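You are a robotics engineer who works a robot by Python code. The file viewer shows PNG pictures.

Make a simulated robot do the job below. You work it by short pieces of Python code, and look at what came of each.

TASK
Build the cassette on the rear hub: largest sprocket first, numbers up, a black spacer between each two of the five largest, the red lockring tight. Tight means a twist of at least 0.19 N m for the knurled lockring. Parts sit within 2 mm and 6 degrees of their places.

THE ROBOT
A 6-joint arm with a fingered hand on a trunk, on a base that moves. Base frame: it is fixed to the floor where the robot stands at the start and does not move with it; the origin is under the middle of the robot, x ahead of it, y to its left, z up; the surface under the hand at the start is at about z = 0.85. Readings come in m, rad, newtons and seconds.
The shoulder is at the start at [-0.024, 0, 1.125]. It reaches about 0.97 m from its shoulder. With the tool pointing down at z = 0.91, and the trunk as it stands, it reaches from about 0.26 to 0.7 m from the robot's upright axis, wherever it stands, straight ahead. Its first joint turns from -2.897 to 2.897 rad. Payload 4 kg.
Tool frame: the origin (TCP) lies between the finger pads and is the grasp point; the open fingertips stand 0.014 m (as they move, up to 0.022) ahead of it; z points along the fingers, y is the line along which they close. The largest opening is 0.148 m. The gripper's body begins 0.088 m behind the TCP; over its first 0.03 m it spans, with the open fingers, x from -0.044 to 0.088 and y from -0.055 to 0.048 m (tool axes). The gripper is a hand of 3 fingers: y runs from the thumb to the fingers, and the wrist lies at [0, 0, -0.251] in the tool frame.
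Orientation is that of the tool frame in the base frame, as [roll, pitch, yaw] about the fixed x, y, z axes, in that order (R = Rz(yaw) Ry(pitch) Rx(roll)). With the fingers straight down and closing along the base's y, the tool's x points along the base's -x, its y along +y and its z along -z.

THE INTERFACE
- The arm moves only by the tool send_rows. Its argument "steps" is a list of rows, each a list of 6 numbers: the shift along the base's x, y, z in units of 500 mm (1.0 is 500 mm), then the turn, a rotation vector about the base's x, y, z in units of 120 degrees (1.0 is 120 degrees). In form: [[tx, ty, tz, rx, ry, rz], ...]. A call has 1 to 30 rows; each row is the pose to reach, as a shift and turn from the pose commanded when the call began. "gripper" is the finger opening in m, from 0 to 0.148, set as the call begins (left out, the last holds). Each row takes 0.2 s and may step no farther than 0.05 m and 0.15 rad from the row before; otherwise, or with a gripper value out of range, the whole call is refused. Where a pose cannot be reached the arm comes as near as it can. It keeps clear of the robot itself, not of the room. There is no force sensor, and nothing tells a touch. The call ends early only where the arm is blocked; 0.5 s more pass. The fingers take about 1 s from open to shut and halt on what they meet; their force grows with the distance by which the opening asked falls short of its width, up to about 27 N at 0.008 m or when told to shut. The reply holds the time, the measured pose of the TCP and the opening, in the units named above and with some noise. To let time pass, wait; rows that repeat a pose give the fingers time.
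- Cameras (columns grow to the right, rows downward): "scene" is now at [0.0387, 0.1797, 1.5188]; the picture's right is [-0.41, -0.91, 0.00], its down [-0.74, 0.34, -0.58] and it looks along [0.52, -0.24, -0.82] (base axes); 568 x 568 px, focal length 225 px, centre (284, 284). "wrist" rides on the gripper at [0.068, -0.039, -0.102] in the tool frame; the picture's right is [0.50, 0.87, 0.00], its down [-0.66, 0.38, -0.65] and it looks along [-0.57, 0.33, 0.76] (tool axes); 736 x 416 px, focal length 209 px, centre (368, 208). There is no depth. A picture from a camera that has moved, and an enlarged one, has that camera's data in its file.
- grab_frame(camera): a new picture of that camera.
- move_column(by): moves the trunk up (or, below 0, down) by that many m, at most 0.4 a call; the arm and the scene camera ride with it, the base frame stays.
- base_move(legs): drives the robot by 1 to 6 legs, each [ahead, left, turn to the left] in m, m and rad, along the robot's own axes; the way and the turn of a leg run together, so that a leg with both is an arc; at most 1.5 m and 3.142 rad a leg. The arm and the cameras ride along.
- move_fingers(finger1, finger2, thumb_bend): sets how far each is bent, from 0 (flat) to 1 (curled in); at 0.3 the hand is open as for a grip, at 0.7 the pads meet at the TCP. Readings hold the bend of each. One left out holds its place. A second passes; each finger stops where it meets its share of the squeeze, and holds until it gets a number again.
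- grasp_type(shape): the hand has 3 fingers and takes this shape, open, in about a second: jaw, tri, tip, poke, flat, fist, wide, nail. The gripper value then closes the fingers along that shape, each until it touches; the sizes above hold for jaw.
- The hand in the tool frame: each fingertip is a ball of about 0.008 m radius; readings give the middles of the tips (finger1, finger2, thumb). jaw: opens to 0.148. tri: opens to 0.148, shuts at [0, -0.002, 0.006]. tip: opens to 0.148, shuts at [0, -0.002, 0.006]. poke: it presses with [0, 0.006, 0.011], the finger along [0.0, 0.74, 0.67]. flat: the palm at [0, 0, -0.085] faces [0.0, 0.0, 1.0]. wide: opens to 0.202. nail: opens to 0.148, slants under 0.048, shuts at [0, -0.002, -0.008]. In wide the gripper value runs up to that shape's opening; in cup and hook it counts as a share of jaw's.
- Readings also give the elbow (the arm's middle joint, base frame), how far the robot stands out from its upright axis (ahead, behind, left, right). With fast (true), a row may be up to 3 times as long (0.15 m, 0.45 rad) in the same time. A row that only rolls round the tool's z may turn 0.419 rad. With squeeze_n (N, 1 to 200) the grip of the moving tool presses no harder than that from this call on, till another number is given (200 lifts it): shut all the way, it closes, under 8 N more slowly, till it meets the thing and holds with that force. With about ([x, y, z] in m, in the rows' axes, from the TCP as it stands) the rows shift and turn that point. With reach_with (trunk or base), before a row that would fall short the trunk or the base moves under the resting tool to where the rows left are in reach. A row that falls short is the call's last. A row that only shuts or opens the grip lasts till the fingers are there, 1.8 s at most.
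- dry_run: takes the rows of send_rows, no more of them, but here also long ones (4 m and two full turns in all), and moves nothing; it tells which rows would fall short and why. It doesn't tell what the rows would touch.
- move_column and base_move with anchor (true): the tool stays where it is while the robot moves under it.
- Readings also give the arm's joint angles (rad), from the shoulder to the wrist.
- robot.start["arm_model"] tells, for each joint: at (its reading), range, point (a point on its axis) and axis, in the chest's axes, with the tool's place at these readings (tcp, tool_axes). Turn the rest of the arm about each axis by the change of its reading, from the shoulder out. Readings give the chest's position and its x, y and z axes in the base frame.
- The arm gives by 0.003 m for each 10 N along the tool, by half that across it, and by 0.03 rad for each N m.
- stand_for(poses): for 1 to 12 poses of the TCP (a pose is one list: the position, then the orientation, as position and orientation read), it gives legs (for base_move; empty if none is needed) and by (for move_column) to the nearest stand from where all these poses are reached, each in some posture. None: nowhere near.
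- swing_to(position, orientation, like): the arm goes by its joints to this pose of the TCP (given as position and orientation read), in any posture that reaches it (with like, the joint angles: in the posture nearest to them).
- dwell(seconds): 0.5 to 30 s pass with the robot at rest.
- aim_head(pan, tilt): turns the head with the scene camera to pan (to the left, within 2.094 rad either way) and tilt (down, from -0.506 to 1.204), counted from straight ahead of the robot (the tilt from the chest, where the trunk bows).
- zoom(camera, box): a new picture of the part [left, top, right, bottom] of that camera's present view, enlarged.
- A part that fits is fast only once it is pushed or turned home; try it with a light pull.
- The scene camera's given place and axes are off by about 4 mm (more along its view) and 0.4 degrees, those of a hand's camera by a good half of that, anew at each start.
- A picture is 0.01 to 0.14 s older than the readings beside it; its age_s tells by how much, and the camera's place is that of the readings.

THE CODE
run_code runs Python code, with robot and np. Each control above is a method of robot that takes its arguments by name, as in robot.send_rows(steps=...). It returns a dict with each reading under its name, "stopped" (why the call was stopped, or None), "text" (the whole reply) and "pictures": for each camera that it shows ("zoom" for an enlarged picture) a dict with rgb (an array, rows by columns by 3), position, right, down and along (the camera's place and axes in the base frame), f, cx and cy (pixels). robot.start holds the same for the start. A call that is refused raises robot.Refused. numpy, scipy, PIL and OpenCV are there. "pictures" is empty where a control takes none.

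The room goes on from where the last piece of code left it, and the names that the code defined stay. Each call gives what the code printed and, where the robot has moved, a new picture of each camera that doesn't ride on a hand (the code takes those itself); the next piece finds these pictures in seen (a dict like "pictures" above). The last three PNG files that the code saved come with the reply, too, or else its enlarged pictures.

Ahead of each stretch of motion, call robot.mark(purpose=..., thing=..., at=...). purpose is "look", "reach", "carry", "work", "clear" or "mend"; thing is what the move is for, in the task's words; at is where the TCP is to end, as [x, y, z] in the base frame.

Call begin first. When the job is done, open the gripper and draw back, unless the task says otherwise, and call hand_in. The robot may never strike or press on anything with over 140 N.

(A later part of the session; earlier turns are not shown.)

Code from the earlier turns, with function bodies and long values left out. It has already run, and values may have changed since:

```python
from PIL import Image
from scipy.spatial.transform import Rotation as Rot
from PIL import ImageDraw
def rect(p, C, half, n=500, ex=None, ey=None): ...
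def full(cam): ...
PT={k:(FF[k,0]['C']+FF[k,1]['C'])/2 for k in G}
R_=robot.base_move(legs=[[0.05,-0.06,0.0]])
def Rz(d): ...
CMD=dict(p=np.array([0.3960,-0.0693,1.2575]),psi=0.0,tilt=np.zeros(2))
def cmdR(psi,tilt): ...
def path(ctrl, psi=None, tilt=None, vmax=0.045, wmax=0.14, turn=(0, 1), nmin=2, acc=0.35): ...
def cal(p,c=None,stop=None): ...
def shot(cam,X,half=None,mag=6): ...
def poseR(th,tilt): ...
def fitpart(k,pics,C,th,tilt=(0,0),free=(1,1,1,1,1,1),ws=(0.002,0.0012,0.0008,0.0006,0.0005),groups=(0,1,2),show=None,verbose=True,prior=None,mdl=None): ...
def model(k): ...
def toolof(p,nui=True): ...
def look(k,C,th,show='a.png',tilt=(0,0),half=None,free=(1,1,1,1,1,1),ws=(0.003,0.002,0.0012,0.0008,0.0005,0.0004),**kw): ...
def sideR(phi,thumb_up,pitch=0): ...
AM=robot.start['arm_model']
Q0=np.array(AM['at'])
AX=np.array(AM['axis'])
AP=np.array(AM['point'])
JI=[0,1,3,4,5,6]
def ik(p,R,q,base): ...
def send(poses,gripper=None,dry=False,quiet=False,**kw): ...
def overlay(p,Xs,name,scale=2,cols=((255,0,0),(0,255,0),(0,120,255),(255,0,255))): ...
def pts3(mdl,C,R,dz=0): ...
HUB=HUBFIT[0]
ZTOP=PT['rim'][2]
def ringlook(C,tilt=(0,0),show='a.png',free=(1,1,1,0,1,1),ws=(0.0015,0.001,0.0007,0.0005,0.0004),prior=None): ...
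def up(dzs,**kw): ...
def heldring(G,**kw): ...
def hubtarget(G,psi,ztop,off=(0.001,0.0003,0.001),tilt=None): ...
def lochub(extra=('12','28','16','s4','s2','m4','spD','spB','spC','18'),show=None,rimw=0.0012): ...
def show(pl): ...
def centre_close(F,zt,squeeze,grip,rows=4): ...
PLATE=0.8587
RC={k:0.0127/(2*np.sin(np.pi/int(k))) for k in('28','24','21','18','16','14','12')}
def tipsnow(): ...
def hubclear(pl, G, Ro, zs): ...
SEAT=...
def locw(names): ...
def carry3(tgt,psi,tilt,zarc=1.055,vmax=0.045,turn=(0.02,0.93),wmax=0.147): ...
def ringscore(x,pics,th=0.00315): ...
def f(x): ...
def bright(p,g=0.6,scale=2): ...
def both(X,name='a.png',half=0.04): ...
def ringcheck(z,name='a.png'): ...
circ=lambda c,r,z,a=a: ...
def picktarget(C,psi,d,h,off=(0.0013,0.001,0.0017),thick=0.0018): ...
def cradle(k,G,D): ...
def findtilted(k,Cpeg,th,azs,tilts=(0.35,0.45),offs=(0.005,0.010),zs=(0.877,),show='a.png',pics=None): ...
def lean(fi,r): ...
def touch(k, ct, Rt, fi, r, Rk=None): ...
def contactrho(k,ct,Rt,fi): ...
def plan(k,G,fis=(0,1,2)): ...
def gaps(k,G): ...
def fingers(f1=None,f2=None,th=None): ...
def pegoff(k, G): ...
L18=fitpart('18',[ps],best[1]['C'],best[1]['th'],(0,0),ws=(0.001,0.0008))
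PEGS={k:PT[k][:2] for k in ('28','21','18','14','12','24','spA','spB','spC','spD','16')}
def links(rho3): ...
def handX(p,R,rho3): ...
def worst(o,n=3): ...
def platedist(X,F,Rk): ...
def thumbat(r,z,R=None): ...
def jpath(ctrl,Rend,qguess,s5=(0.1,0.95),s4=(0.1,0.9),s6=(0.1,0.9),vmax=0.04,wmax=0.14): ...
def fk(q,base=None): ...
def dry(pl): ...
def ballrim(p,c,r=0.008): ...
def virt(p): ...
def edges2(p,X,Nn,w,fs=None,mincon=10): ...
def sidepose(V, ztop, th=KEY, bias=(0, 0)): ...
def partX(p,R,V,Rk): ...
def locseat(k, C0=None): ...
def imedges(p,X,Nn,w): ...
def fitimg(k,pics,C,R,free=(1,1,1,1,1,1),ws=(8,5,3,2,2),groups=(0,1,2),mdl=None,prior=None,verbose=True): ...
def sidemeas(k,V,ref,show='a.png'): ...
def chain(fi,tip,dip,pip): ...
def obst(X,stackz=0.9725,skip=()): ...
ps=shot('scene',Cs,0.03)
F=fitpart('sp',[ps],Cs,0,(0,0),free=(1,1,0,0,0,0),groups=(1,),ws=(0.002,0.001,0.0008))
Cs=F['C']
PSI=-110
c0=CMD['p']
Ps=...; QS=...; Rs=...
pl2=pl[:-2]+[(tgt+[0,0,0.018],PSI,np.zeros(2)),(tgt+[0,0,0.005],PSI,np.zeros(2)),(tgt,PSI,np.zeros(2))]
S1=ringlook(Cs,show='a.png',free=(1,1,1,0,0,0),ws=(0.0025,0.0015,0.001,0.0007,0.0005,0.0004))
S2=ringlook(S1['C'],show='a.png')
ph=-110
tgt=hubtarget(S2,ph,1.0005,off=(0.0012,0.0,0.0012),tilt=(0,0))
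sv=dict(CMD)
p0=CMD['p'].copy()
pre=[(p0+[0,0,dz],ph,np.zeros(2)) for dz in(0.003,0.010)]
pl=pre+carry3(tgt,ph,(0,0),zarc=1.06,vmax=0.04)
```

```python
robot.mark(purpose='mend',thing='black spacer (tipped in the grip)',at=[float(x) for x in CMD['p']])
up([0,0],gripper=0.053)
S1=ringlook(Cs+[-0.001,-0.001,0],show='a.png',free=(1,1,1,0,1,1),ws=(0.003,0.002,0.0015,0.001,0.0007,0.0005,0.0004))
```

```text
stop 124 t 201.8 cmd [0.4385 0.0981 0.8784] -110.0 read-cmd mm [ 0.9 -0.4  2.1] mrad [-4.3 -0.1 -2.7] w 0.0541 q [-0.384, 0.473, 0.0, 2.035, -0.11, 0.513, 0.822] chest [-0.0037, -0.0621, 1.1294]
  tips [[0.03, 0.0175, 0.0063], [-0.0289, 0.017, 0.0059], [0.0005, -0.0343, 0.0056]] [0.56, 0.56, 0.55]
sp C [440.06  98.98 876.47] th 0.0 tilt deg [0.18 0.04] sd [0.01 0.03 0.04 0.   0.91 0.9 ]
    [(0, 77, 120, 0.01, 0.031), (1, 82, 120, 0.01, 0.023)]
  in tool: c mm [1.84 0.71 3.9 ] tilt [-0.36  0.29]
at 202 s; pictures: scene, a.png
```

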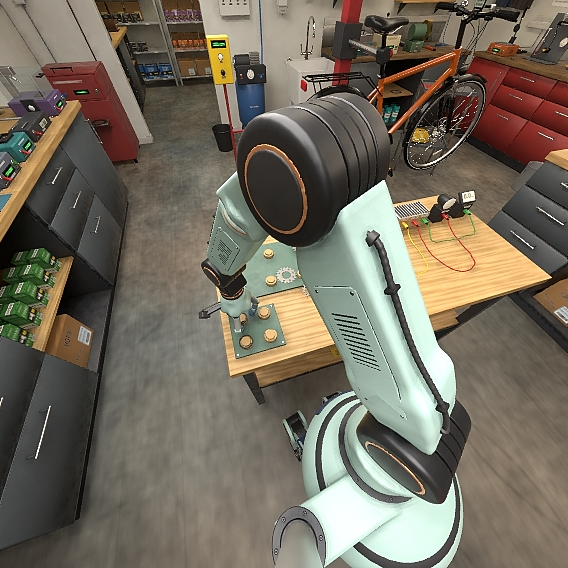

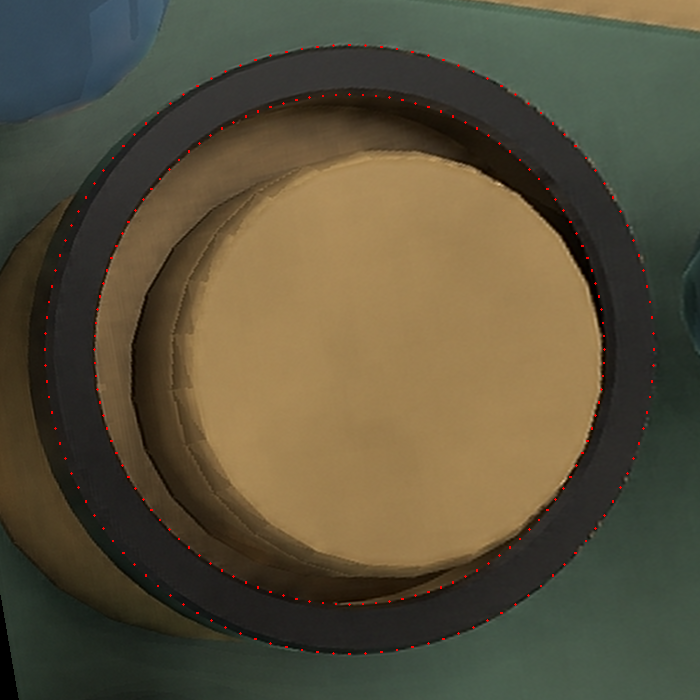

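```python
robot.mark(purpose='reach',thing='black spacer',at=[float(x) for x in CMD['p']+CMD['R']@(S1['ct']-np.array([0,0,0.0049]))])
centre_close(S1,0.0049,7,0.0378,rows=4)
S2=ringlook(S1['C'],show='a.png'); print(np.hypot(*tipsnow()[:,:2].T))
```

```text
shift [1.29 1.48 1.  ]
stop 125 t 202.9 cmd [0.4398 0.0996 0.8794] -110.0 read-cmd mm [1.8 0.3 1.3] mrad [-4.3 -0.1 -2.7] w 0.0419 q [-0.386, 0.475, 0.0, 2.028, -0.11, 0.518, 0.822] chest [-0.0037, -0.0621, 1.1294]
  tips [[0.0229, 0.0132, 0.0049], [-0.0236, 0.0131, 0.0052], [0.0001, -0.0266, 0.0044]] [0.61, 0.6, 0.58]
sp C [440.72  98.83 877.54] th 0.0 tilt deg [ 0.43 -0.55] sd [0.01 0.03 0.04 0.   0.87 0.9 ]
    [(0, 99, 120, 0.007, 0.022), (1, 65, 120, 0.007, 0.032)]
  in tool: c mm [-0.29 -0.49  4.02] tilt [-0.79 -0.18]
[0.0264 0.027  0.0266]
at 203 s; pictures: scene, a.png
```

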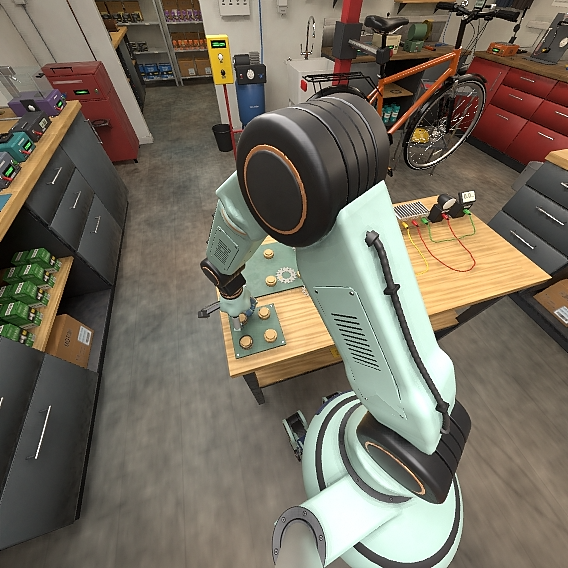

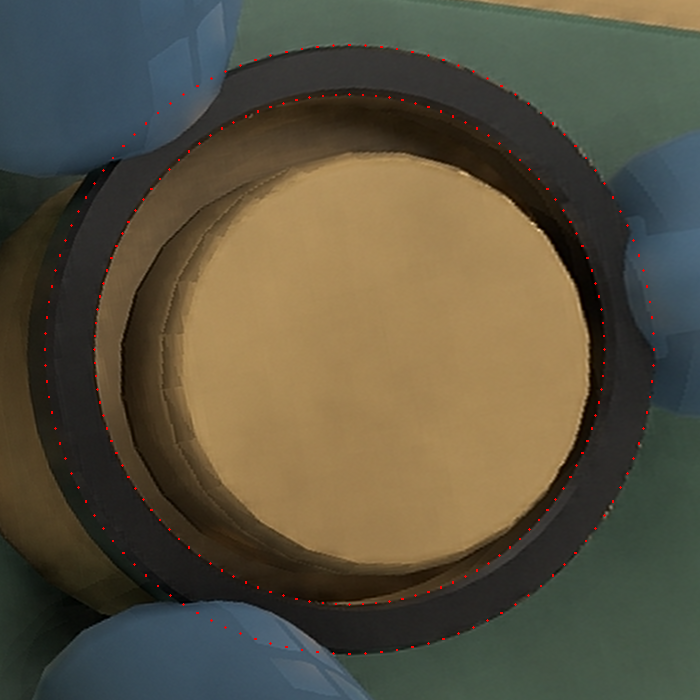

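```python
ph=-110; tgt=hubtarget(S2,ph,1.0005,off=(0.0012,-0.0005,0.0012),tilt=(0,0))
sv=dict(CMD); p0=CMD['p'].copy(); pre=[(p0+[-0.0003,0,dz],ph,np.zeros(2)) for dz in(0.003,0.010)]; CMD['p']=pre[-1][0]
pl=carry3(tgt,ph,(0,0),zarc=1.06,vmax=0.04); CMD.update(sv)
pl=pre+pl[:-2]+[(tgt+[0,0,dz],ph,np.zeros(2)) for dz in(0.019,0.006,0)]
robot.mark(purpose='carry',thing='black spacer onto the hub',at=[float(x) for x in tgt-[0,0,0.005]])
send(pl)
def lochub2(): 
    return lochub(extra=('12','24','16','m3','m4','28','spD','spB','s2','s4'))
def ringmeas2(G,ref,show='a.png'):
    lochub2(); F=heldring(G,show=None)
    S=SEAT[ref]; p=shot('wrist',S['C'],RC[ref]*1.2); Fr=fitimg(ref,[p],S['C'],Rz(S['th']),groups=(1,2),ws=(6,4,3,2,2),prior=(1,1,1,0.003,0.003,0.01))
    print('off',np.round((F['C'][:2]-HUB)*1000,2),'top',round(F['C'][2]*1000,2),'tilt',np.round(np.degrees(F['tilt']),2),'| ref',np.round((Fr['C']-S['C'])*1000,2))
    overlay(F['pw'],[pts3(model('sp'),F['C'],F['R']),circ(np.r_[HUB,0],0.0145,ZTOP)],show); return F
S4=ringmeas2(S2,'21')
```

```text
stop 126 t 206.7 cmd [ 0.3388 -0.22    1.0033] -110.0 read-cmd mm [ 1.6 -0.7  1.5] mrad [-4.6 -1.1 -1.7] w 0.0396 q [0.48, 0.035, 0.0, 2.267, 0.089, 0.721, -0.197] chest [-0.0038, -0.0621, 1.1294]
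  tips [[0.0227, 0.0121, 0.006], [-0.0236, 0.0131, 0.0052], [0.0001, -0.0266, 0.0044]] [0.61, 0.6, 0.59]
12 24 16 m4 nui [-0.4   0.73  0.47 -0.62 -0.25 -1.27] res [-0.3  0.5  0.2 -0.2  0.3 -0.2 -0.3 -0.5 -0.1  0.3]
axle 4.56 94 rim 91 0.16
nui [-0.52  0.94  0.45 -0.24 -0.06 -1.61] res [-0.1  0.4  0.2 -0.2  0.1 -0.1 -0.1 -0.6  0.7 -0.9 -0.7  1.1]
sp C [ 340.49 -219.85  999.39] th 0.0 tilt deg [-0.44 -0.3 ] sd [0.01 0.03 0.05 0.   1.02 0.95]
    [(0, 93, 120, 0.014, 0.026), (1, 62, 120, 0.027, 0.037)]
  in tool: c mm [-0.46 -0.59  4.74] tilt [ 0.15 -0.35]
21 C [ 339.24 -220.65  973.39] th 172.35 tilt [-0.16 -0.04] in [169] of [210] mad [0.3] sd [0.01 0.03 0.05 0.98 1.19 0.41]
off [1.04 0.8 ] top 999.39 tilt [-0.44 -0.3 ] | ref [-0.29  0.36  0.89]
at 207 s; pictures: scene, a.png
```

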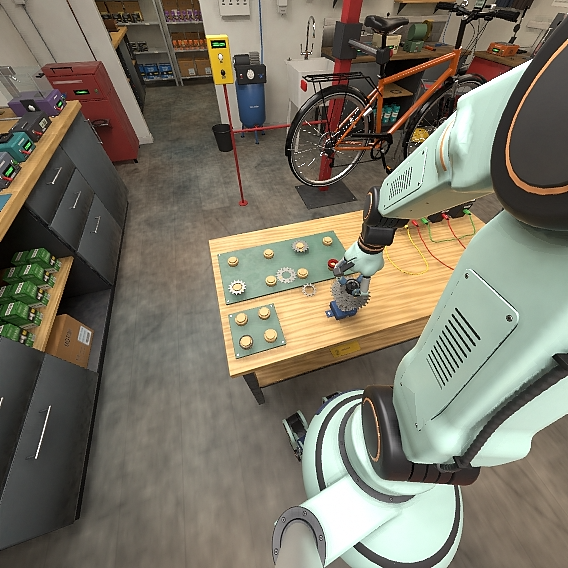

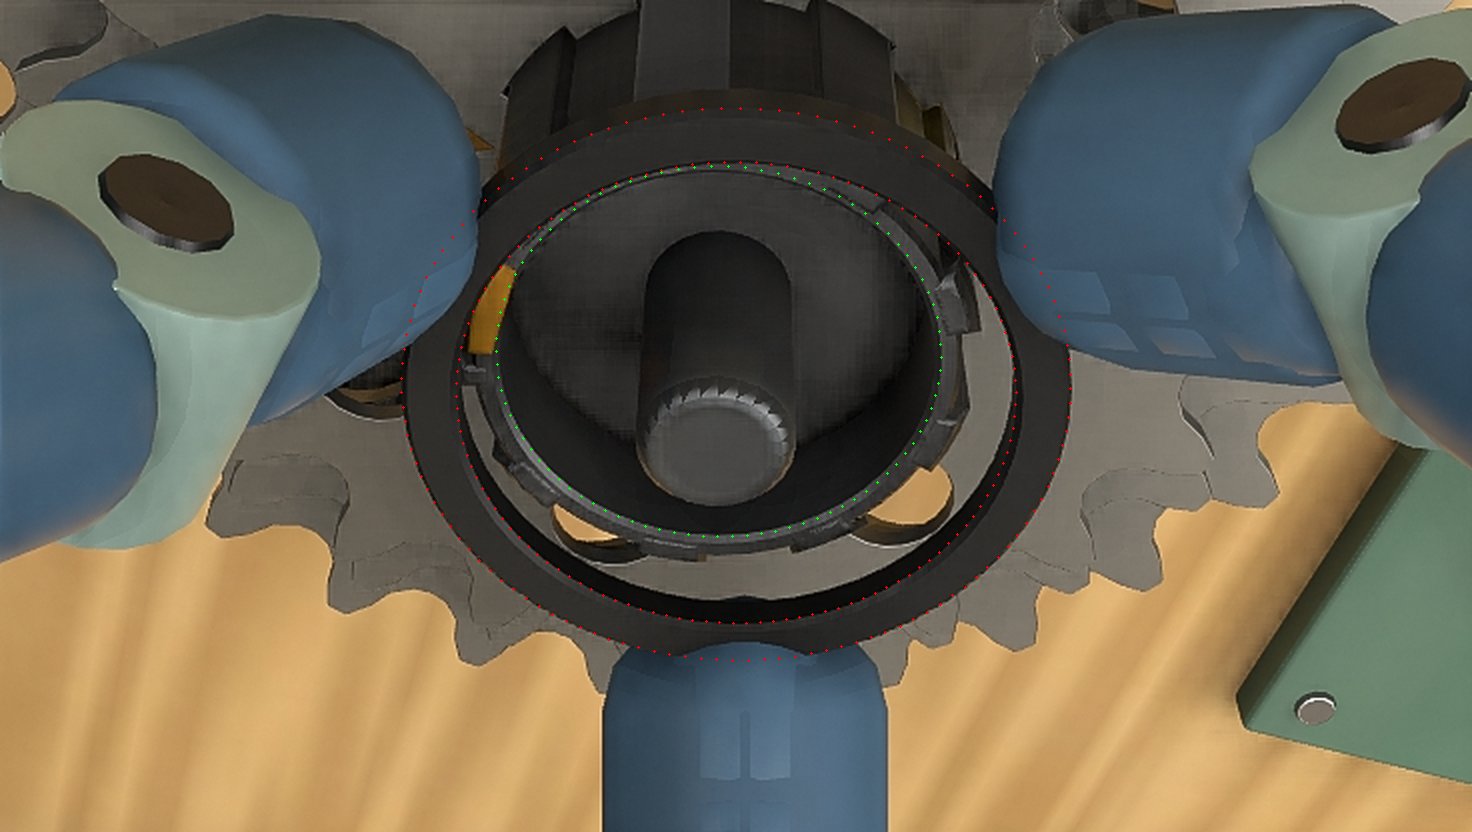

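```python
p=CMD['p']+[-0.00115,-0.0007,0]
send([(p+[0,0,-0.001],ph,np.zeros(2)),(p+[0,0,-0.0022],ph,np.zeros(2))])
S5=ringmeas2(S4,'21')
```

```text
stop 127 t 207.5 cmd [ 0.3377 -0.2207  1.0011] -110.0 read-cmd mm [ 1.5 -1.   0.7] mrad [-4.6 -1.1 -1.7] w 0.0396 q [0.485, 0.037, 0.0, 2.272, 0.091, 0.712, -0.204] chest [-0.0037, -0.0621, 1.1294]
  tips [[0.0227, 0.0121, 0.006], [-0.0236, 0.0131, 0.0052], [0.0001, -0.0266, 0.0044]] [0.61, 0.6, 0.59]
12 24 16 m4 nui [-1.29  0.67 -0.14 -0.82 -0.8  -0.55] res [-0.1  0.3  0.2  0.1  0.2 -0.3 -0.5 -0.3 -0.4  0.2]
axle 4.52 100 rim 80 0.11
nui [-1.35  0.69 -0.15 -0.78 -0.72 -0.52] res [-0.   0.4  0.2  0.1  0.2 -0.3 -0.4 -0.3  0.   0.2 -0.3  0. ]
sp C [ 338.89 -221.22  997.1 ] th 0.0 tilt deg [-0.35 -0.38] sd [0.01 0.03 0.05 0.   1.   0.98]
    [(0, 88, 120, 0.016, 0.028), (1, 61, 120, 0.021, 0.04)]
  in tool: c mm [-0.46 -0.59  4.72] tilt [ 0.05 -0.37]
21 C [ 339.34 -220.68  973.04] th 172.35 tilt [-0.2  -0.02] in [175] of [226] mad [0.27] sd [0.01 0.02 0.05 0.93 1.14 0.39]
off [-0.55 -0.58] top 997.1 tilt [-0.35 -0.38] | ref [-0.19  0.34  0.54]
at 208 s; pictures: scene, a.png
```

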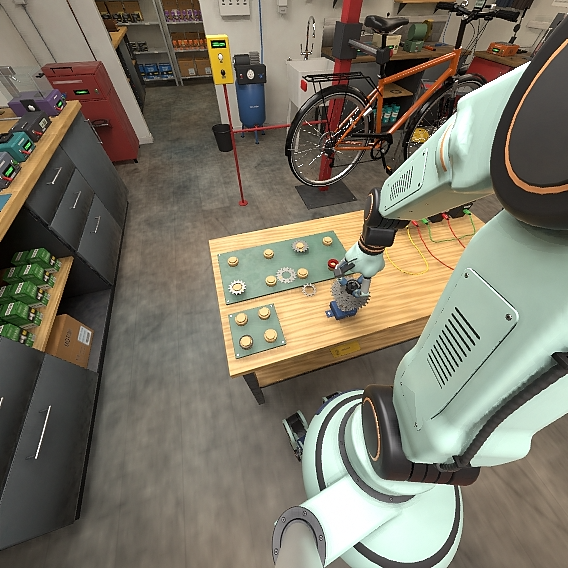

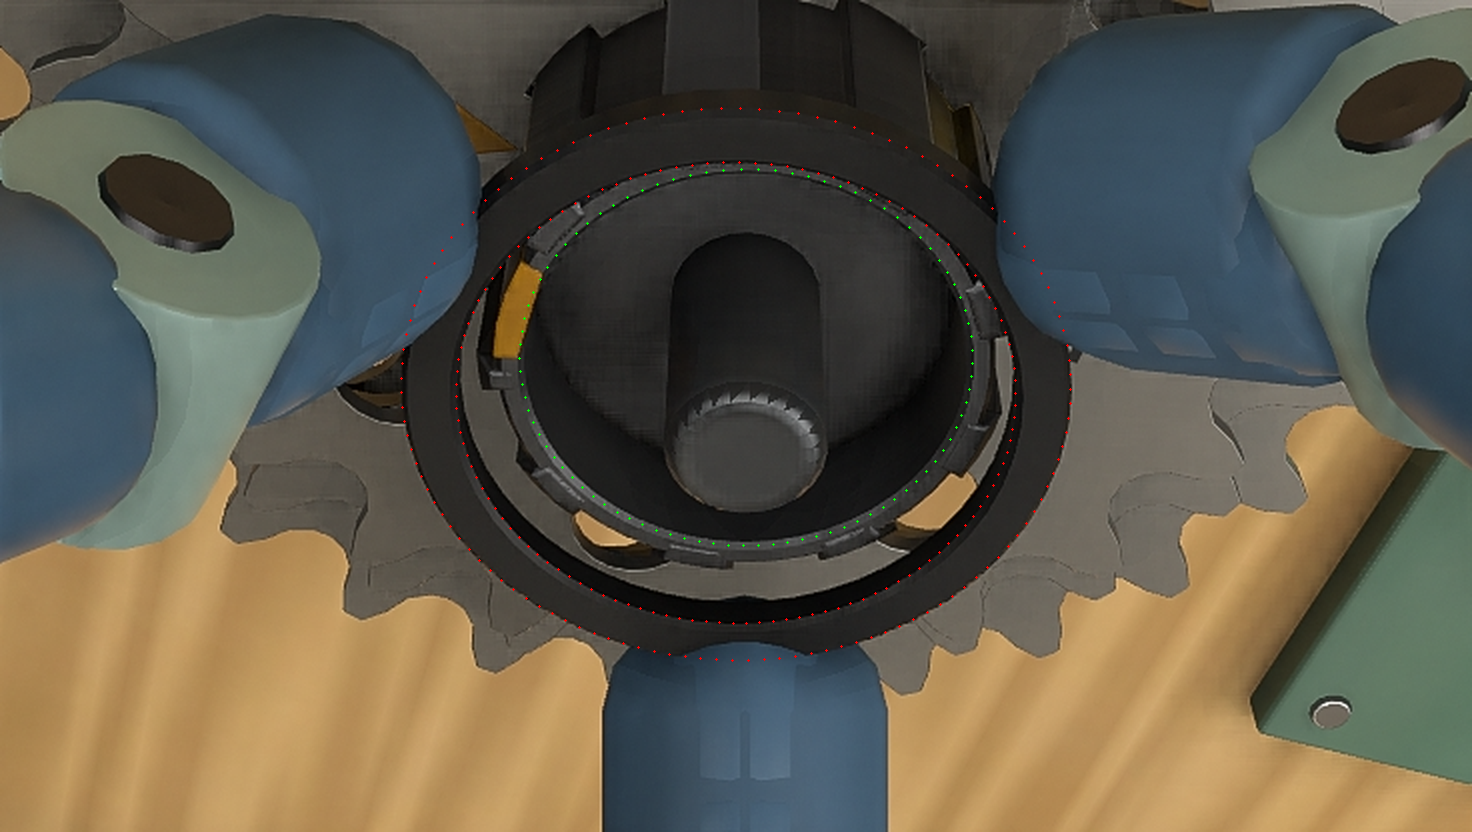

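```python
p=CMD['p']+[0.0003,0.0003,0]
send([(p+[0,0,dz],ph,np.zeros(2)) for dz in(-0.0003,-0.0013,-0.0026)])
S6=ringmeas2(S5,'21')
```

```text
stop 128 t 208.4 cmd [ 0.338  -0.2204  0.9985] -110.0 read-cmd mm [1.3 0.  1. ] mrad [-3.5 -3.6 -3.7] w 0.0397 q [0.482, 0.044, 0.0, 2.276, 0.091, 0.703, -0.202] chest [-0.0037, -0.0622, 1.1294]
  tips [[0.0227, 0.0121, 0.006], [-0.0236, 0.0131, 0.0052], [0.0001, -0.0266, 0.0044]] [0.61, 0.6, 0.59]
12 24 16 m3 m4 nui [-0.35  0.9   0.55 -0.68 -1.76 -0.25] res [-0.1  0.5  0.2  0.1  0.1 -0.1  0.1 -0.1 -0.3 -0.5 -0.   0.3]
axle 4.5 103 rim 91 0.17
nui [-0.45  1.11  0.52 -0.33 -1.63 -0.62] res [ 0.   0.3  0.2  0.  -0.  -0.1  0.  -0.1 -0.2 -0.7  0.7 -1.  -0.6  1.2]
sp C [ 339.02 -220.26  994.49] th 0.0 tilt deg [-0.81 -0.42] sd [0.01 0.04 0.05 0.   1.02 1.11]
    [(0, 90, 120, -0.001, 0.029), (1, 58, 120, -0.001, 0.043)]
  in tool: c mm [-0.3  -0.64  4.51] tilt [ 0.45 -0.57]
21 C [ 339.26 -220.74  973.23] th 172.37 tilt [-0.21 -0.03] in [164] of [204] mad [0.26] sd [0.01 0.03 0.05 0.97 1.18 0.39]
off [-0.43  0.39] top 994.49 tilt [-0.81 -0.42] | ref [-0.27  0.28  0.73]
at 208 s; pictures: scene, a.png
```

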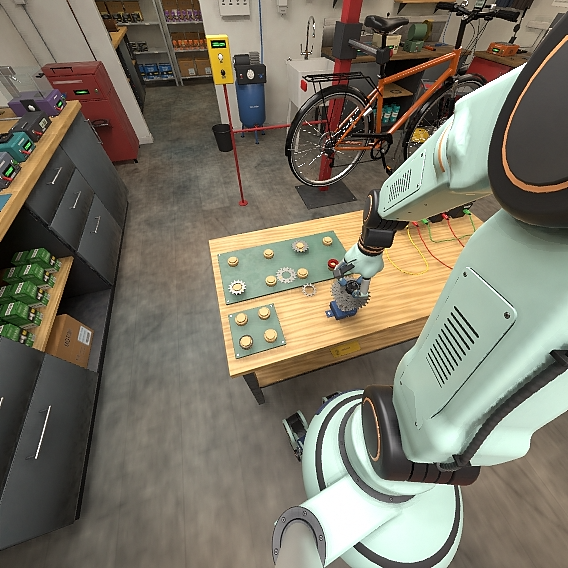

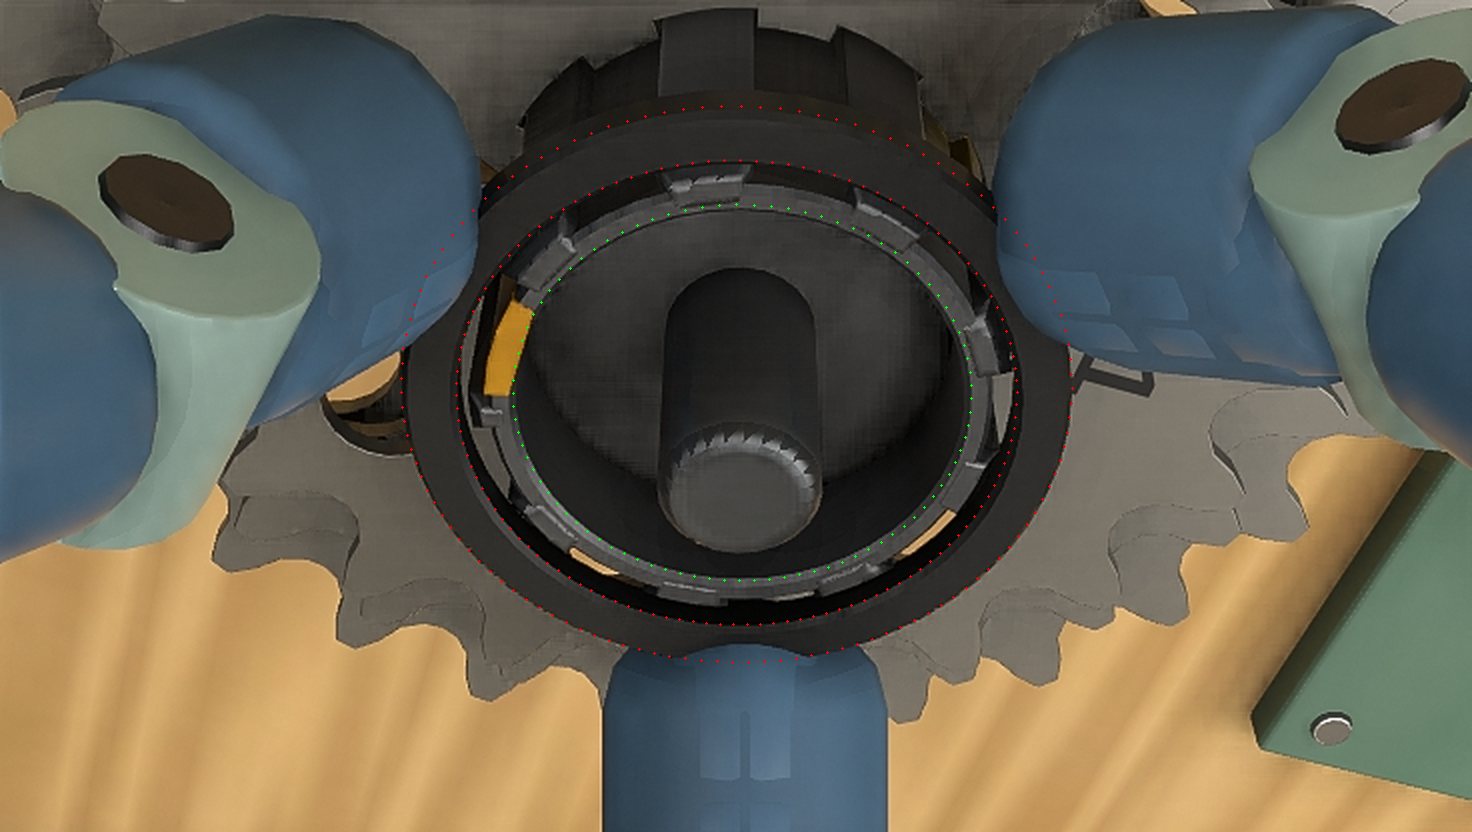

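```python
robot.mark(purpose='clear',thing='black spacer',at=[float(x) for x in CMD['p']+[0,0,0.008]])
up([0,0.002,0.008],gripper=0.05)
lochub2(); ringcheck(0.9761)
```

```text
stop 129 t 210.1 cmd [ 0.338  -0.2204  1.0065] -110.0 read-cmd mm [ 0.1 -0.4  2.5] mrad [-3.5 -3.6 -3.7] w 0.0501 q [0.483, 0.023, 0.0, 2.269, 0.089, 0.73, -0.201] chest [-0.0037, -0.0622, 1.1294]
  tips [[0.0279, 0.0165, 0.0059], [-0.0279, 0.0154, 0.0063], [-0.0003, -0.0329, 0.0059]] [0.57, 0.57, 0.56]
12 16 m4 nui [ 0.34 -0.4   0.04  1.3   0.13 -1.5 ] res [-0.   0.3  0.2 -0.4 -0.5  0.   0.2 -0.1]
axle 4.53 97 rim 77 0.11
nui [ 0.31 -0.41  0.03  1.3   0.16 -1.45] res [-0.   0.3  0.2 -0.4 -0.4  0.   0.4  0.  -0.1 -0.1]
sp C [ 339.25 -220.2   976.1 ] th 0.0 tilt deg [0. 0.] sd [0.01 0.01 0.   0.   0.   0.  ]
    [(1, 63, 120, 0.004, 0.024)]
at 210 s; pictures: scene, a.png
```

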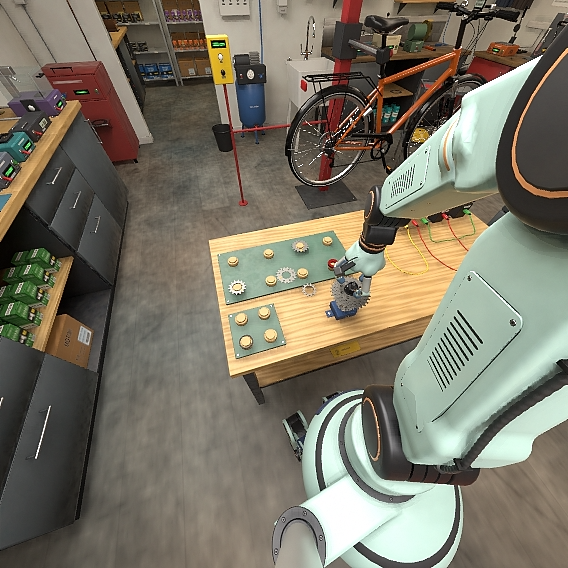

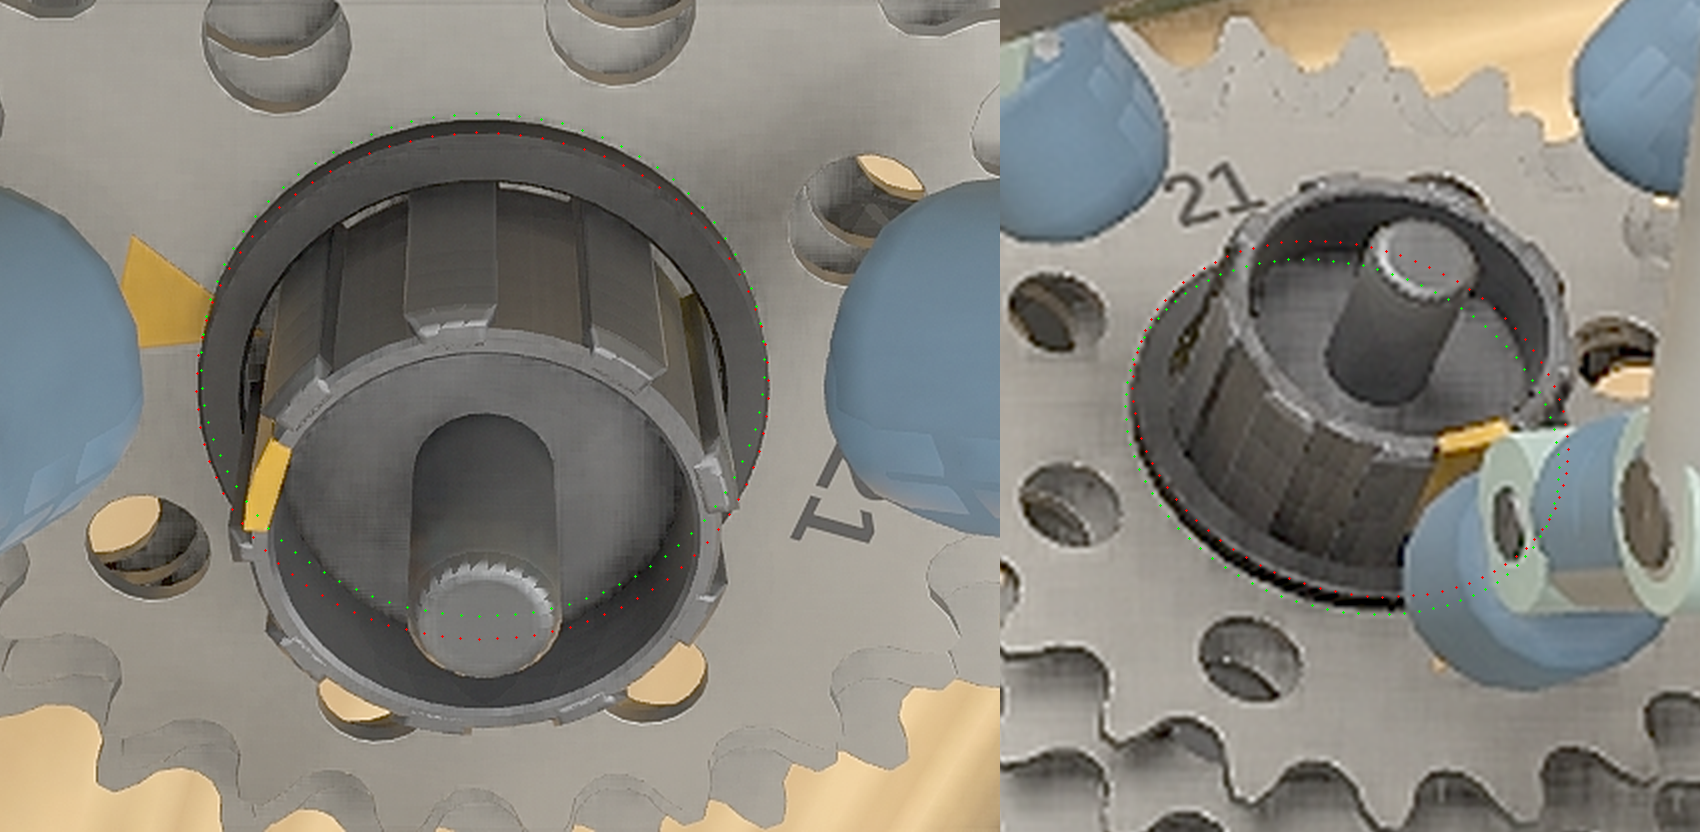

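```python
def fk(q,base=None):
    R=np.eye(3); t=np.zeros(3); P={}
    for j in JI:
        P[j]=R@AP[j]+t; Rj=Rot.from_rotvec(AX[j]/np.linalg.norm(AX[j])*(q[j]-Q0[j])).as_matrix(); t=t+R@(AP[j]-Rj@AP[j]); R=R@Rj
    c=np.array(R_['chest position'],float); RC_=np.array(R_['chest axes']).T
    if base is not None: c[:2]+=np.array(base)-np.array(R_['robot x, y, heading'][:2])
    return c+RC_@(R@np.array(AM['tcp'])+t),RC_@R@np.array(AM['tool_axes']).T,{j:c+RC_@P[j] for j in P}
RNG=np.array(AM['range'])
def marg(q): return min(min(q[j]-RNG[j,0],RNG[j,1]-q[j]) for j in JI)
def wrapq(q): q=q.copy(); q[[4,6]]=(q[[4,6]]+np.pi)%(2*np.pi)-np.pi; return q
pe=shot('scene',np.array([0.272,-0.075,0.8487]),0.05)
im=rect(pe,np.array([0.272,-0.075,0.8487]),0.04,800); I=Image.fromarray(im); d=ImageDraw.Draw(I)
for x in np.arange(0.25,0.30,0.01): v=400-(x-0.272)/0.04*400; d.line((0,v,30,v),fill=(255,0,0)); d.text((32,v-5),'%.3f'%x,fill=(255,0,0))
I.save('a.png')
D=np.array([0.284,-0.083,0.85])
for b in [(-0.12,-0.21),(-0.16,-0.2),(-0.22,-0.17),(-0.22,-0.06),(-0.27,-0.06),(-0.2,0.0),(-0.14,0.06)]:
    s=''
    for phi in (-30,-8,15):
        R=sideR(phi,True,0); q,e=ik(D-R[:,2]*0.036,R,[-0.5,1.1,0,2.3,0.6,-1.8,-2.9],b); q=wrapq(q); w=fk(q,b)[2][5]
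        s+=' | phi %d m %.2f r %.2f q6 %.2f'%(phi,marg(q),np.linalg.norm(w[:2]-b),q[6])
    s+='\n      hub'
    for az in (20,35,50,65,80):
        R=sideR(az,True,-4); q,e=ik(np.r_[HUB,0.99]-R[:,2]*0.036,R,[0.55,0.86,0,2.0,-1.2,-1.6,-2.9],b); q=wrapq(q)
        s+=' | %d m %.2f q4 %.2f q6 %.2f'%(az,marg(q),q[4],q[6])
    print(b,s)
```

```text
(-0.12, -0.21)  | phi -30 m 0.09 r 0.31 q6 -2.92 | phi -8 m 0.03 r 0.21 q6 -2.72 | phi 15 m -0.35 r 0.14 q6 3.13
      hub | 20 m -0.04 q4 -0.80 q6 2.97 | 35 m -0.08 q4 -1.19 q6 3.08 | 50 m -0.03 q4 -1.50 q6 -3.04 | 65 m 0.13 q4 -1.74 q6 -2.88 | 80 m 0.26 q4 -1.93 q6 -2.74
(-0.16, -0.2)  | phi -30 m 0.03 r 0.33 q6 -2.98 | phi -8 m 0.03 r 0.22 q6 -2.83 | phi 15 m -0.22 r 0.17 q6 3.06
      hub | 20 m -0.07 q4 -0.76 q6 3.07 | 35 m -0.10 q4 -1.15 q6 -3.10 | 50 m 0.06 q4 -1.47 q6 -2.94 | 65 m 0.22 q4 -1.71 q6 -2.78 | 80 m 0.24 q4 -1.90 q6 -2.64
(-0.22, -0.17)  | phi -30 m -0.05 r 0.34 q6 -3.05 | phi -8 m 0.04 r 0.25 q6 -2.97 | phi 15 m -0.03 r 0.23 q6 3.03
      hub | 20 m -0.08 q4 -0.77 q6 -3.09 | 35 m 0.05 q4 -1.15 q6 -2.95 | 50 m 0.23 q4 -1.45 q6 -2.78 | 65 m 0.36 q4 -1.69 q6 -2.61 | 80 m 0.19 q4 -1.85 q6 -2.44
(-0.22, -0.06)  | phi -30 m 0.07 r 0.28 q6 -2.93 | phi -8 m -0.05 r 0.22 q6 -3.04 | phi 15 m 0.07 r 0.25 q6 2.93
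      hub | 20 m 0.05 q4 -1.02 q6 -2.95 | 35 m 0.22 q4 -1.35 q6 -2.79 | 50 m 0.39 q4 -1.60 q6 -2.61 | 65 m 0.24 q4 -1.77 q6 -2.44 | 80 m 0.01 q4 -1.84 q6 -2.21
(-0.27, -0.06)  | phi -30 m -0.04 r 0.33 q6 -3.05 | phi -8 m -0.08 r 0.27 q6 -3.08 | phi 15 m -0.03 r 0.29 q6 3.03
      hub | 20 m 0.13 q4 -0.97 q6 -2.88 | 35 m 0.31 q4 -1.30 q6 -2.70 | 50 m 0.43 q4 -1.55 q6 -2.50 | 65 m 0.25 q4 -1.71 q6 -2.29 | 80 m 0.01 q4 -1.70 q6 -1.90
(-0.2, 0.0)  | phi -30 m 0.11 r 0.24 q6 -2.87 | phi -8 m -0.13 r 0.20 q6 -3.13 | phi 15 m 0.10 r 0.26 q6 2.90
      hub | 20 m 0.12 q4 -1.15 q6 -2.88 | 35 m 0.29 q4 -1.45 q6 -2.72 | 50 m 0.33 q4 -1.67 q6 -2.54 | 65 m 0.15 q4 -1.81 q6 -2.36 | 80 m -0.12 q4 -1.74 q6 -1.94
(-0.14, 0.06)  | phi -30 m -0.11 r 0.18 q6 -2.78 | phi -8 m -0.21 r 0.17 q6 2.94 | phi 15 m 0.17 r 0.26 q6 2.83
      hub | 20 m 0.15 q4 -1.33 q6 -2.86 | 35 m 0.31 q4 -1.59 q6 -2.69 | 50 m 0.24 q4 -1.78 q6 -2.54 | 65 m 0.04 q4 -1.89 q6 -2.37 | 80 m -0.23 q4 -1.78 q6 -1.98
at 210 s; pictures: a.png
```

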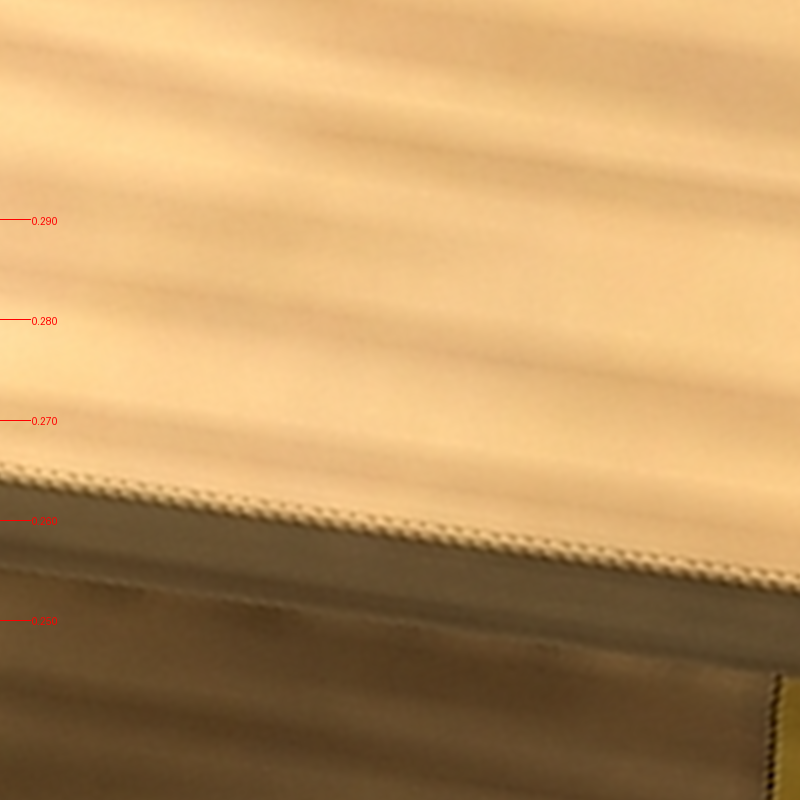

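```python
ed=np.array([np.cos(np.radians(172)),np.sin(np.radians(172)),0])
PSID=-98; TLD=np.radians(25)*np.cross([0,0,-1.],ed)[:2]; RD=cmdR(PSID,TLD); print('z',RD[:,2],'y',RD[:,1])
FB=np.array([0,0.0037,0.0058])   # middle of the two finger balls
def ballat(xy,z): return np.r_[xy,z]-RD@FB-np.array([0.0012,0.0,0.0015])
c18=L18['C'][:2]; print(c18)
start=ballat(c18+0.002*ed[:2],PLATE+0.008+0.012)
sv=dict(CMD); c0=CMD['p'].copy()
pl=path([c0+[0,0,0.035],[0.37,-0.205,1.06],[0.47,-0.14,1.02],start+[0,0,0.06],start+[0,0,0.015],start],psi=PSID,tilt=TLD,turn=(0.15,0.85),vmax=0.04); show(pl)
print([worst(obst(handX(p,cmdR(a,t_),[0.033]*3 if i<3 else [.008]*3)),1)[0] for i,(p,a,t_) in enumerate(pl)])
for xy,z_ in ((c18,0.8657),((0.522,-0.1045),0.8657),((0.505,-0.098),0.8657),((0.48,-0.089),0.861),((0.45,-0.082),0.8557),((0.40,-0.080),0.8557),((0.34,-0.080),0.8557),((0.2615,-0.083),0.8557)):
    X=handX(ballat(xy,z_)+[0.0012,0,0.0015],RD,[.0075,.0075,.0085]); print(xy,worst(obst(X,skip=('plate',)),2))
print(dry(pl+[(ballat(xy,0.857),PSID,TLD) for xy in((0.5,-0.1),(0.45,-0.08),(0.4,-0.08),(0.35,-0.08),(0.3,-0.08),(0.26,-0.083))]))
```

```text
z [-0.4185  0.0588 -0.9063] y [ 0.8975 -0.1261 -0.4226]
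[ 0.5465 -0.1103]
11 0.339 -0.220 1.022 -110 r0.001 | 0.353 -0.213 1.044 -110 r0.016 | 0.385 -0.194 1.048 -109 r0.053 | 0.417 -0.175 1.039 -107 r0.090 | 0.447 -0.156 1.025 -104 r0.125 | 0.476 -0.140 1.007 -102 r0.158 | 0.503 -0.127 0.983 -100 r0.188 | 0.525 -0.117 0.954 -98 r0.213 | 0.539 -0.111 0.920 -98 r0.228 | 0.542 -0.110 0.895 -98 r0.231 | 0.542 -0.110 0.884 -98 r0.231
[('hub', 18.8), ('hub', 34.0), ('hub', 45.9), ('hub', 65.0), ('hub', 75.6), ('hub', 92.8), ('p12', 92.2), ('p12', 65.6), ('p12', 38.2), ('plate', 21.5), ('plate', 10.1)]
[ 0.5465 -0.1103] [('p12', 15.4), ('p18', 18.5)]
(0.522, -0.1045) [('p18', 5.1), ('p12', 5.7)]
(0.505, -0.098) [('p18', 1.7), ('p12', 9.0)]
(0.48, -0.089) [('p18', 7.0), ('p12', 18.2)]
(0.45, -0.082) [('p18', 25.1), ('p12', 34.8)]
(0.4, -0.08) [('pspB', 46.3), ('hub', 56.6)]
(0.34, -0.08) [('hub', 29.3), ('pspB', 60.4)]
(0.2615, -0.083) [('hub', 23.2), ('pspD', 71.8)]
every row is in reach
at 210 s; pictures: scene
```

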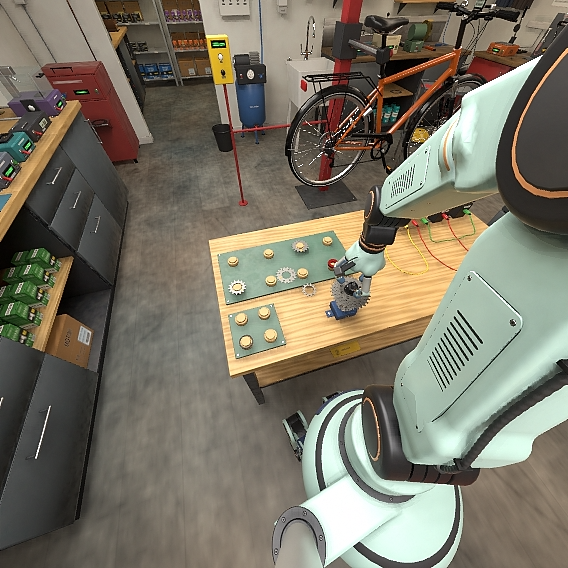

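```python
robot.mark(purpose='mend',thing='18-tooth sprocket (knocked flat): fingertips into its bore',at=[float(x) for x in ballat(c18+0.002*ed[:2],PLATE+0.007)])
send(pl,gripper=0.0,squeeze_n=7)
locw(['12','18','28','16','m3','m4','24','21'])
F18=look('18',L18['C'],L18['th'],show=None,verbose=True)
pw=F18['pw']; t,R=toolof(pw); print('true-cmd',np.round((t-CMD['p'])*1000,1)); tp=t+tipsnow()@R.T; print(np.round(tp,4))
P=cal(dict(full('wrist'),cam='wrist')); pe=shot('wrist',np.array([0.49,-0.095,PLATE]),0.04)
im=rect(pe,np.array([0.49,-0.095,PLATE]),0.03,750); I=Image.fromarray(im); d=ImageDraw.Draw(I)
for x in np.arange(0.47,0.515,0.005): v=375-(x-0.49)/0.03*375; d.line((0,v,750,v),fill=(255,0,0)); d.text((32,v-12),'%.3f'%x,fill=(255,0,0))
I.save('b.png'); overlay(pw,[pts3(model('18'),F18['C'],F18['R']),np.concatenate([ballrim(pw,c) for c in tp])],'a.png')
```

```text
stop 130 t 212.7 cmd [ 0.5424 -0.1099  0.884 ] -98.0 read-cmd mm [ 3.3 -0.4  1.4] mrad [-2.9  0.7 -3.2] w 0.0001 q [0.091, 0.86, 0.0, 1.253, 0.03, 1.332, 0.03] chest [-0.0036, -0.0621, 1.1294]
  tips [[0.0064, 0.0027, 0.0073], [-0.0068, 0.0025, 0.0072], [0.0002, -0.0078, 0.0066]] [0.7, 0.7, 0.7]
18 13.92 28 13.87 nui [ 0.31 -0.53  0.62  1.15 -0.42 -0.96] res [ 0.1  0.1 -0.1 -0.3]
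18 C [ 546.68 -110.4   859.72] th 92.87 tilt deg [0.02 0.05] sd [0.01 0.01 0.03 0.25 0.81 0.65]
    [(0, 53, 161, 0.023, 0.033), (1, 97, 162, 0.006, 0.029), (2, 74, 144, -0.004, 0.03)]
    [(0, 53, 161, 0.02, 0.03), (1, 31, 162, 0.019, 0.035), (2, 51, 144, -0.017, 0.026)]
  in tool: c mm [-1.05 11.02 22.16] key -10.08 tilt [ -0.1  -24.17]
true-cmd [3.8 0.7 0.4]
[[ 0.5465 -0.1028  0.8767]
 [ 0.5445 -0.1159  0.8769]
 [ 0.5365 -0.1076  0.8818]]
at 213 s; pictures: scene, b.png, a.png
```

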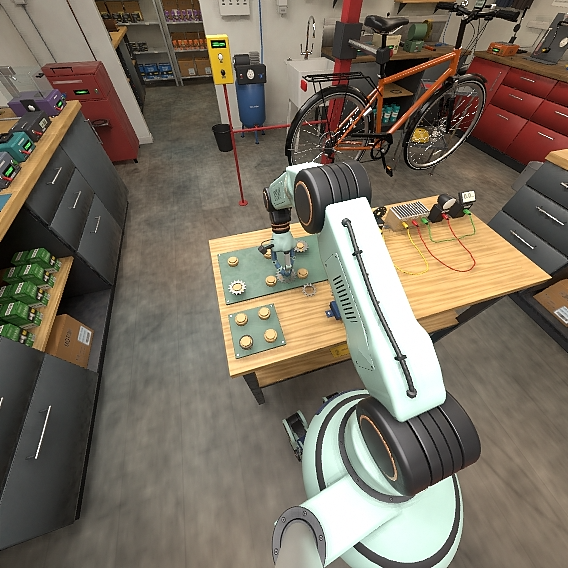

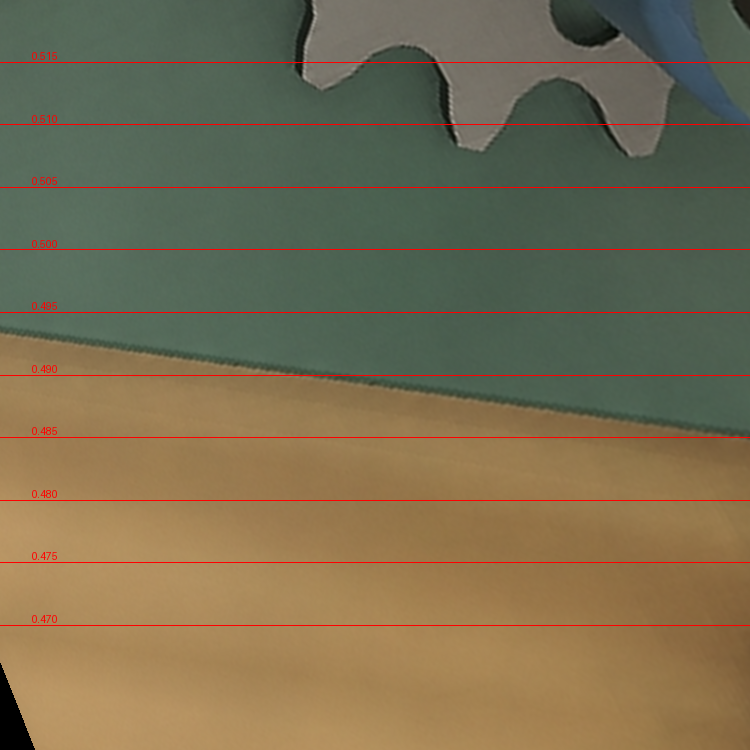

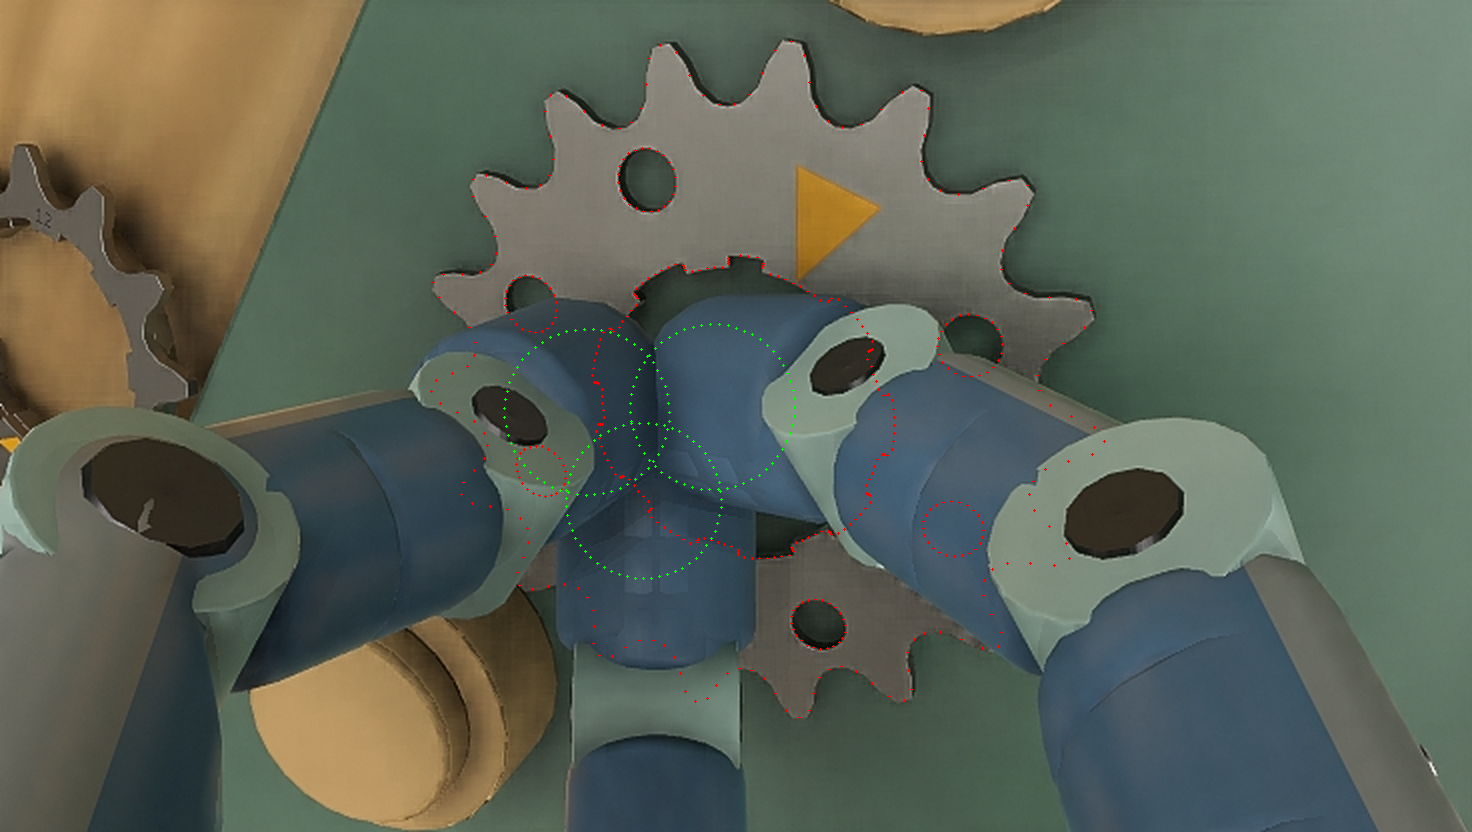

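```python
B0=tp[:2].mean(0); OFF=CMD['p']-B0; print(OFF)
def bp(x,y,z,dx=0.0): return (np.array([x+dx,y,z])+OFF,PSID,TLD)
rows=[bp(0.5455,-0.110,0.872),bp(0.545,-0.110,0.867),bp(0.5435,-0.1098,0.8648),bp(0.539,-0.1088,0.8648),bp(0.533,-0.107,0.8648,0.001),bp(0.524,-0.105,0.8648,0.002),bp(0.514,-0.1035,0.8648,0.002),bp(0.504,-0.1018,0.8648,0.002),bp(0.497,-0.100,0.8648,0.002),bp(0.494,-0.099,0.8648,0.002)]
robot.mark(purpose='mend',thing='18-tooth sprocket: slide it to the bench edge',at=[0.262,-0.083,0.861])
send(rows)
def draglook(C,th,tilt=(0,0),names=('12','18','28','16','spB','spD','s2','s4','hs')):
    locw(list(names)); pw=shot('wrist',C,0.045); best=None
    for dth in (-16,-8,0,8,16):
        for dx in (-0.003,0,0.003):
            try: F=fitimg('18',[pw],C+[dx,0,0],poseR(th+dth,tilt),free=(1,1,0,0,0,1),ws=(14,9,5,3),groups=(1,2),verbose=False)
            except Exception: continue
            if best is None or F['n'][0]>best['n'][0]: best=F
    F=fitimg('18',[pw],best['C'],best['R'],ws=(6,4,3,2,2)); t,R=toolof(pw); tp=t+tipsnow()@R.T
    print('true-cmd',np.round((t-CMD['p'])*1000,1),'balls',np.round(tp[:2].mean(0),4),'ball-centre',np.round((tp[:2].mean(0)-F['C'])*1000,1))
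    overlay(pw,[pts3(model('18'),F['C'],F['R']),np.concatenate([ballrim(pw,c) for c in tp])],'a.png'); return F
F18=draglook(np.array([0.505,-0.102,0.8598]),93)
```

```text
[-0.0031 -0.0006  0.0072]
stop 131 t 215.1 cmd [ 0.4929 -0.0996  0.872 ] -98.0 read-cmd mm [ 3.5 -0.6  4. ] mrad [-0.9 -6.7 -3.2] w 0.0001 q [0.082, 0.757, 0.0, 1.508, 0.033, 1.175, 0.033] chest [-0.0038, -0.0623, 1.1294]
  tips [[0.0059, 0.0033, 0.006], [-0.0049, 0.0028, 0.0071], [0.0002, -0.0078, 0.0066]] [0.7, 0.7, 0.7]
18 13.84 28 13.88 nui [0.92 0.46 0.15 0.2  0.41 0.3 ] res [ 0.3  0.3 -0.1 -0.2]
18 C [ 508.48 -102.75  859.34] th 93.77 tilt [-0.1  -0.15] in [167] of [190] mad [0.16] sd [0.01 0.03 0.05 1.35 1.35 0.44]
true-cmd [ 4.  -0.1  2.7] balls [ 0.497  -0.0993  0.8675] ball-centre [-11.5   3.5   8.2]
at 215 s; pictures: scene, a.png
```

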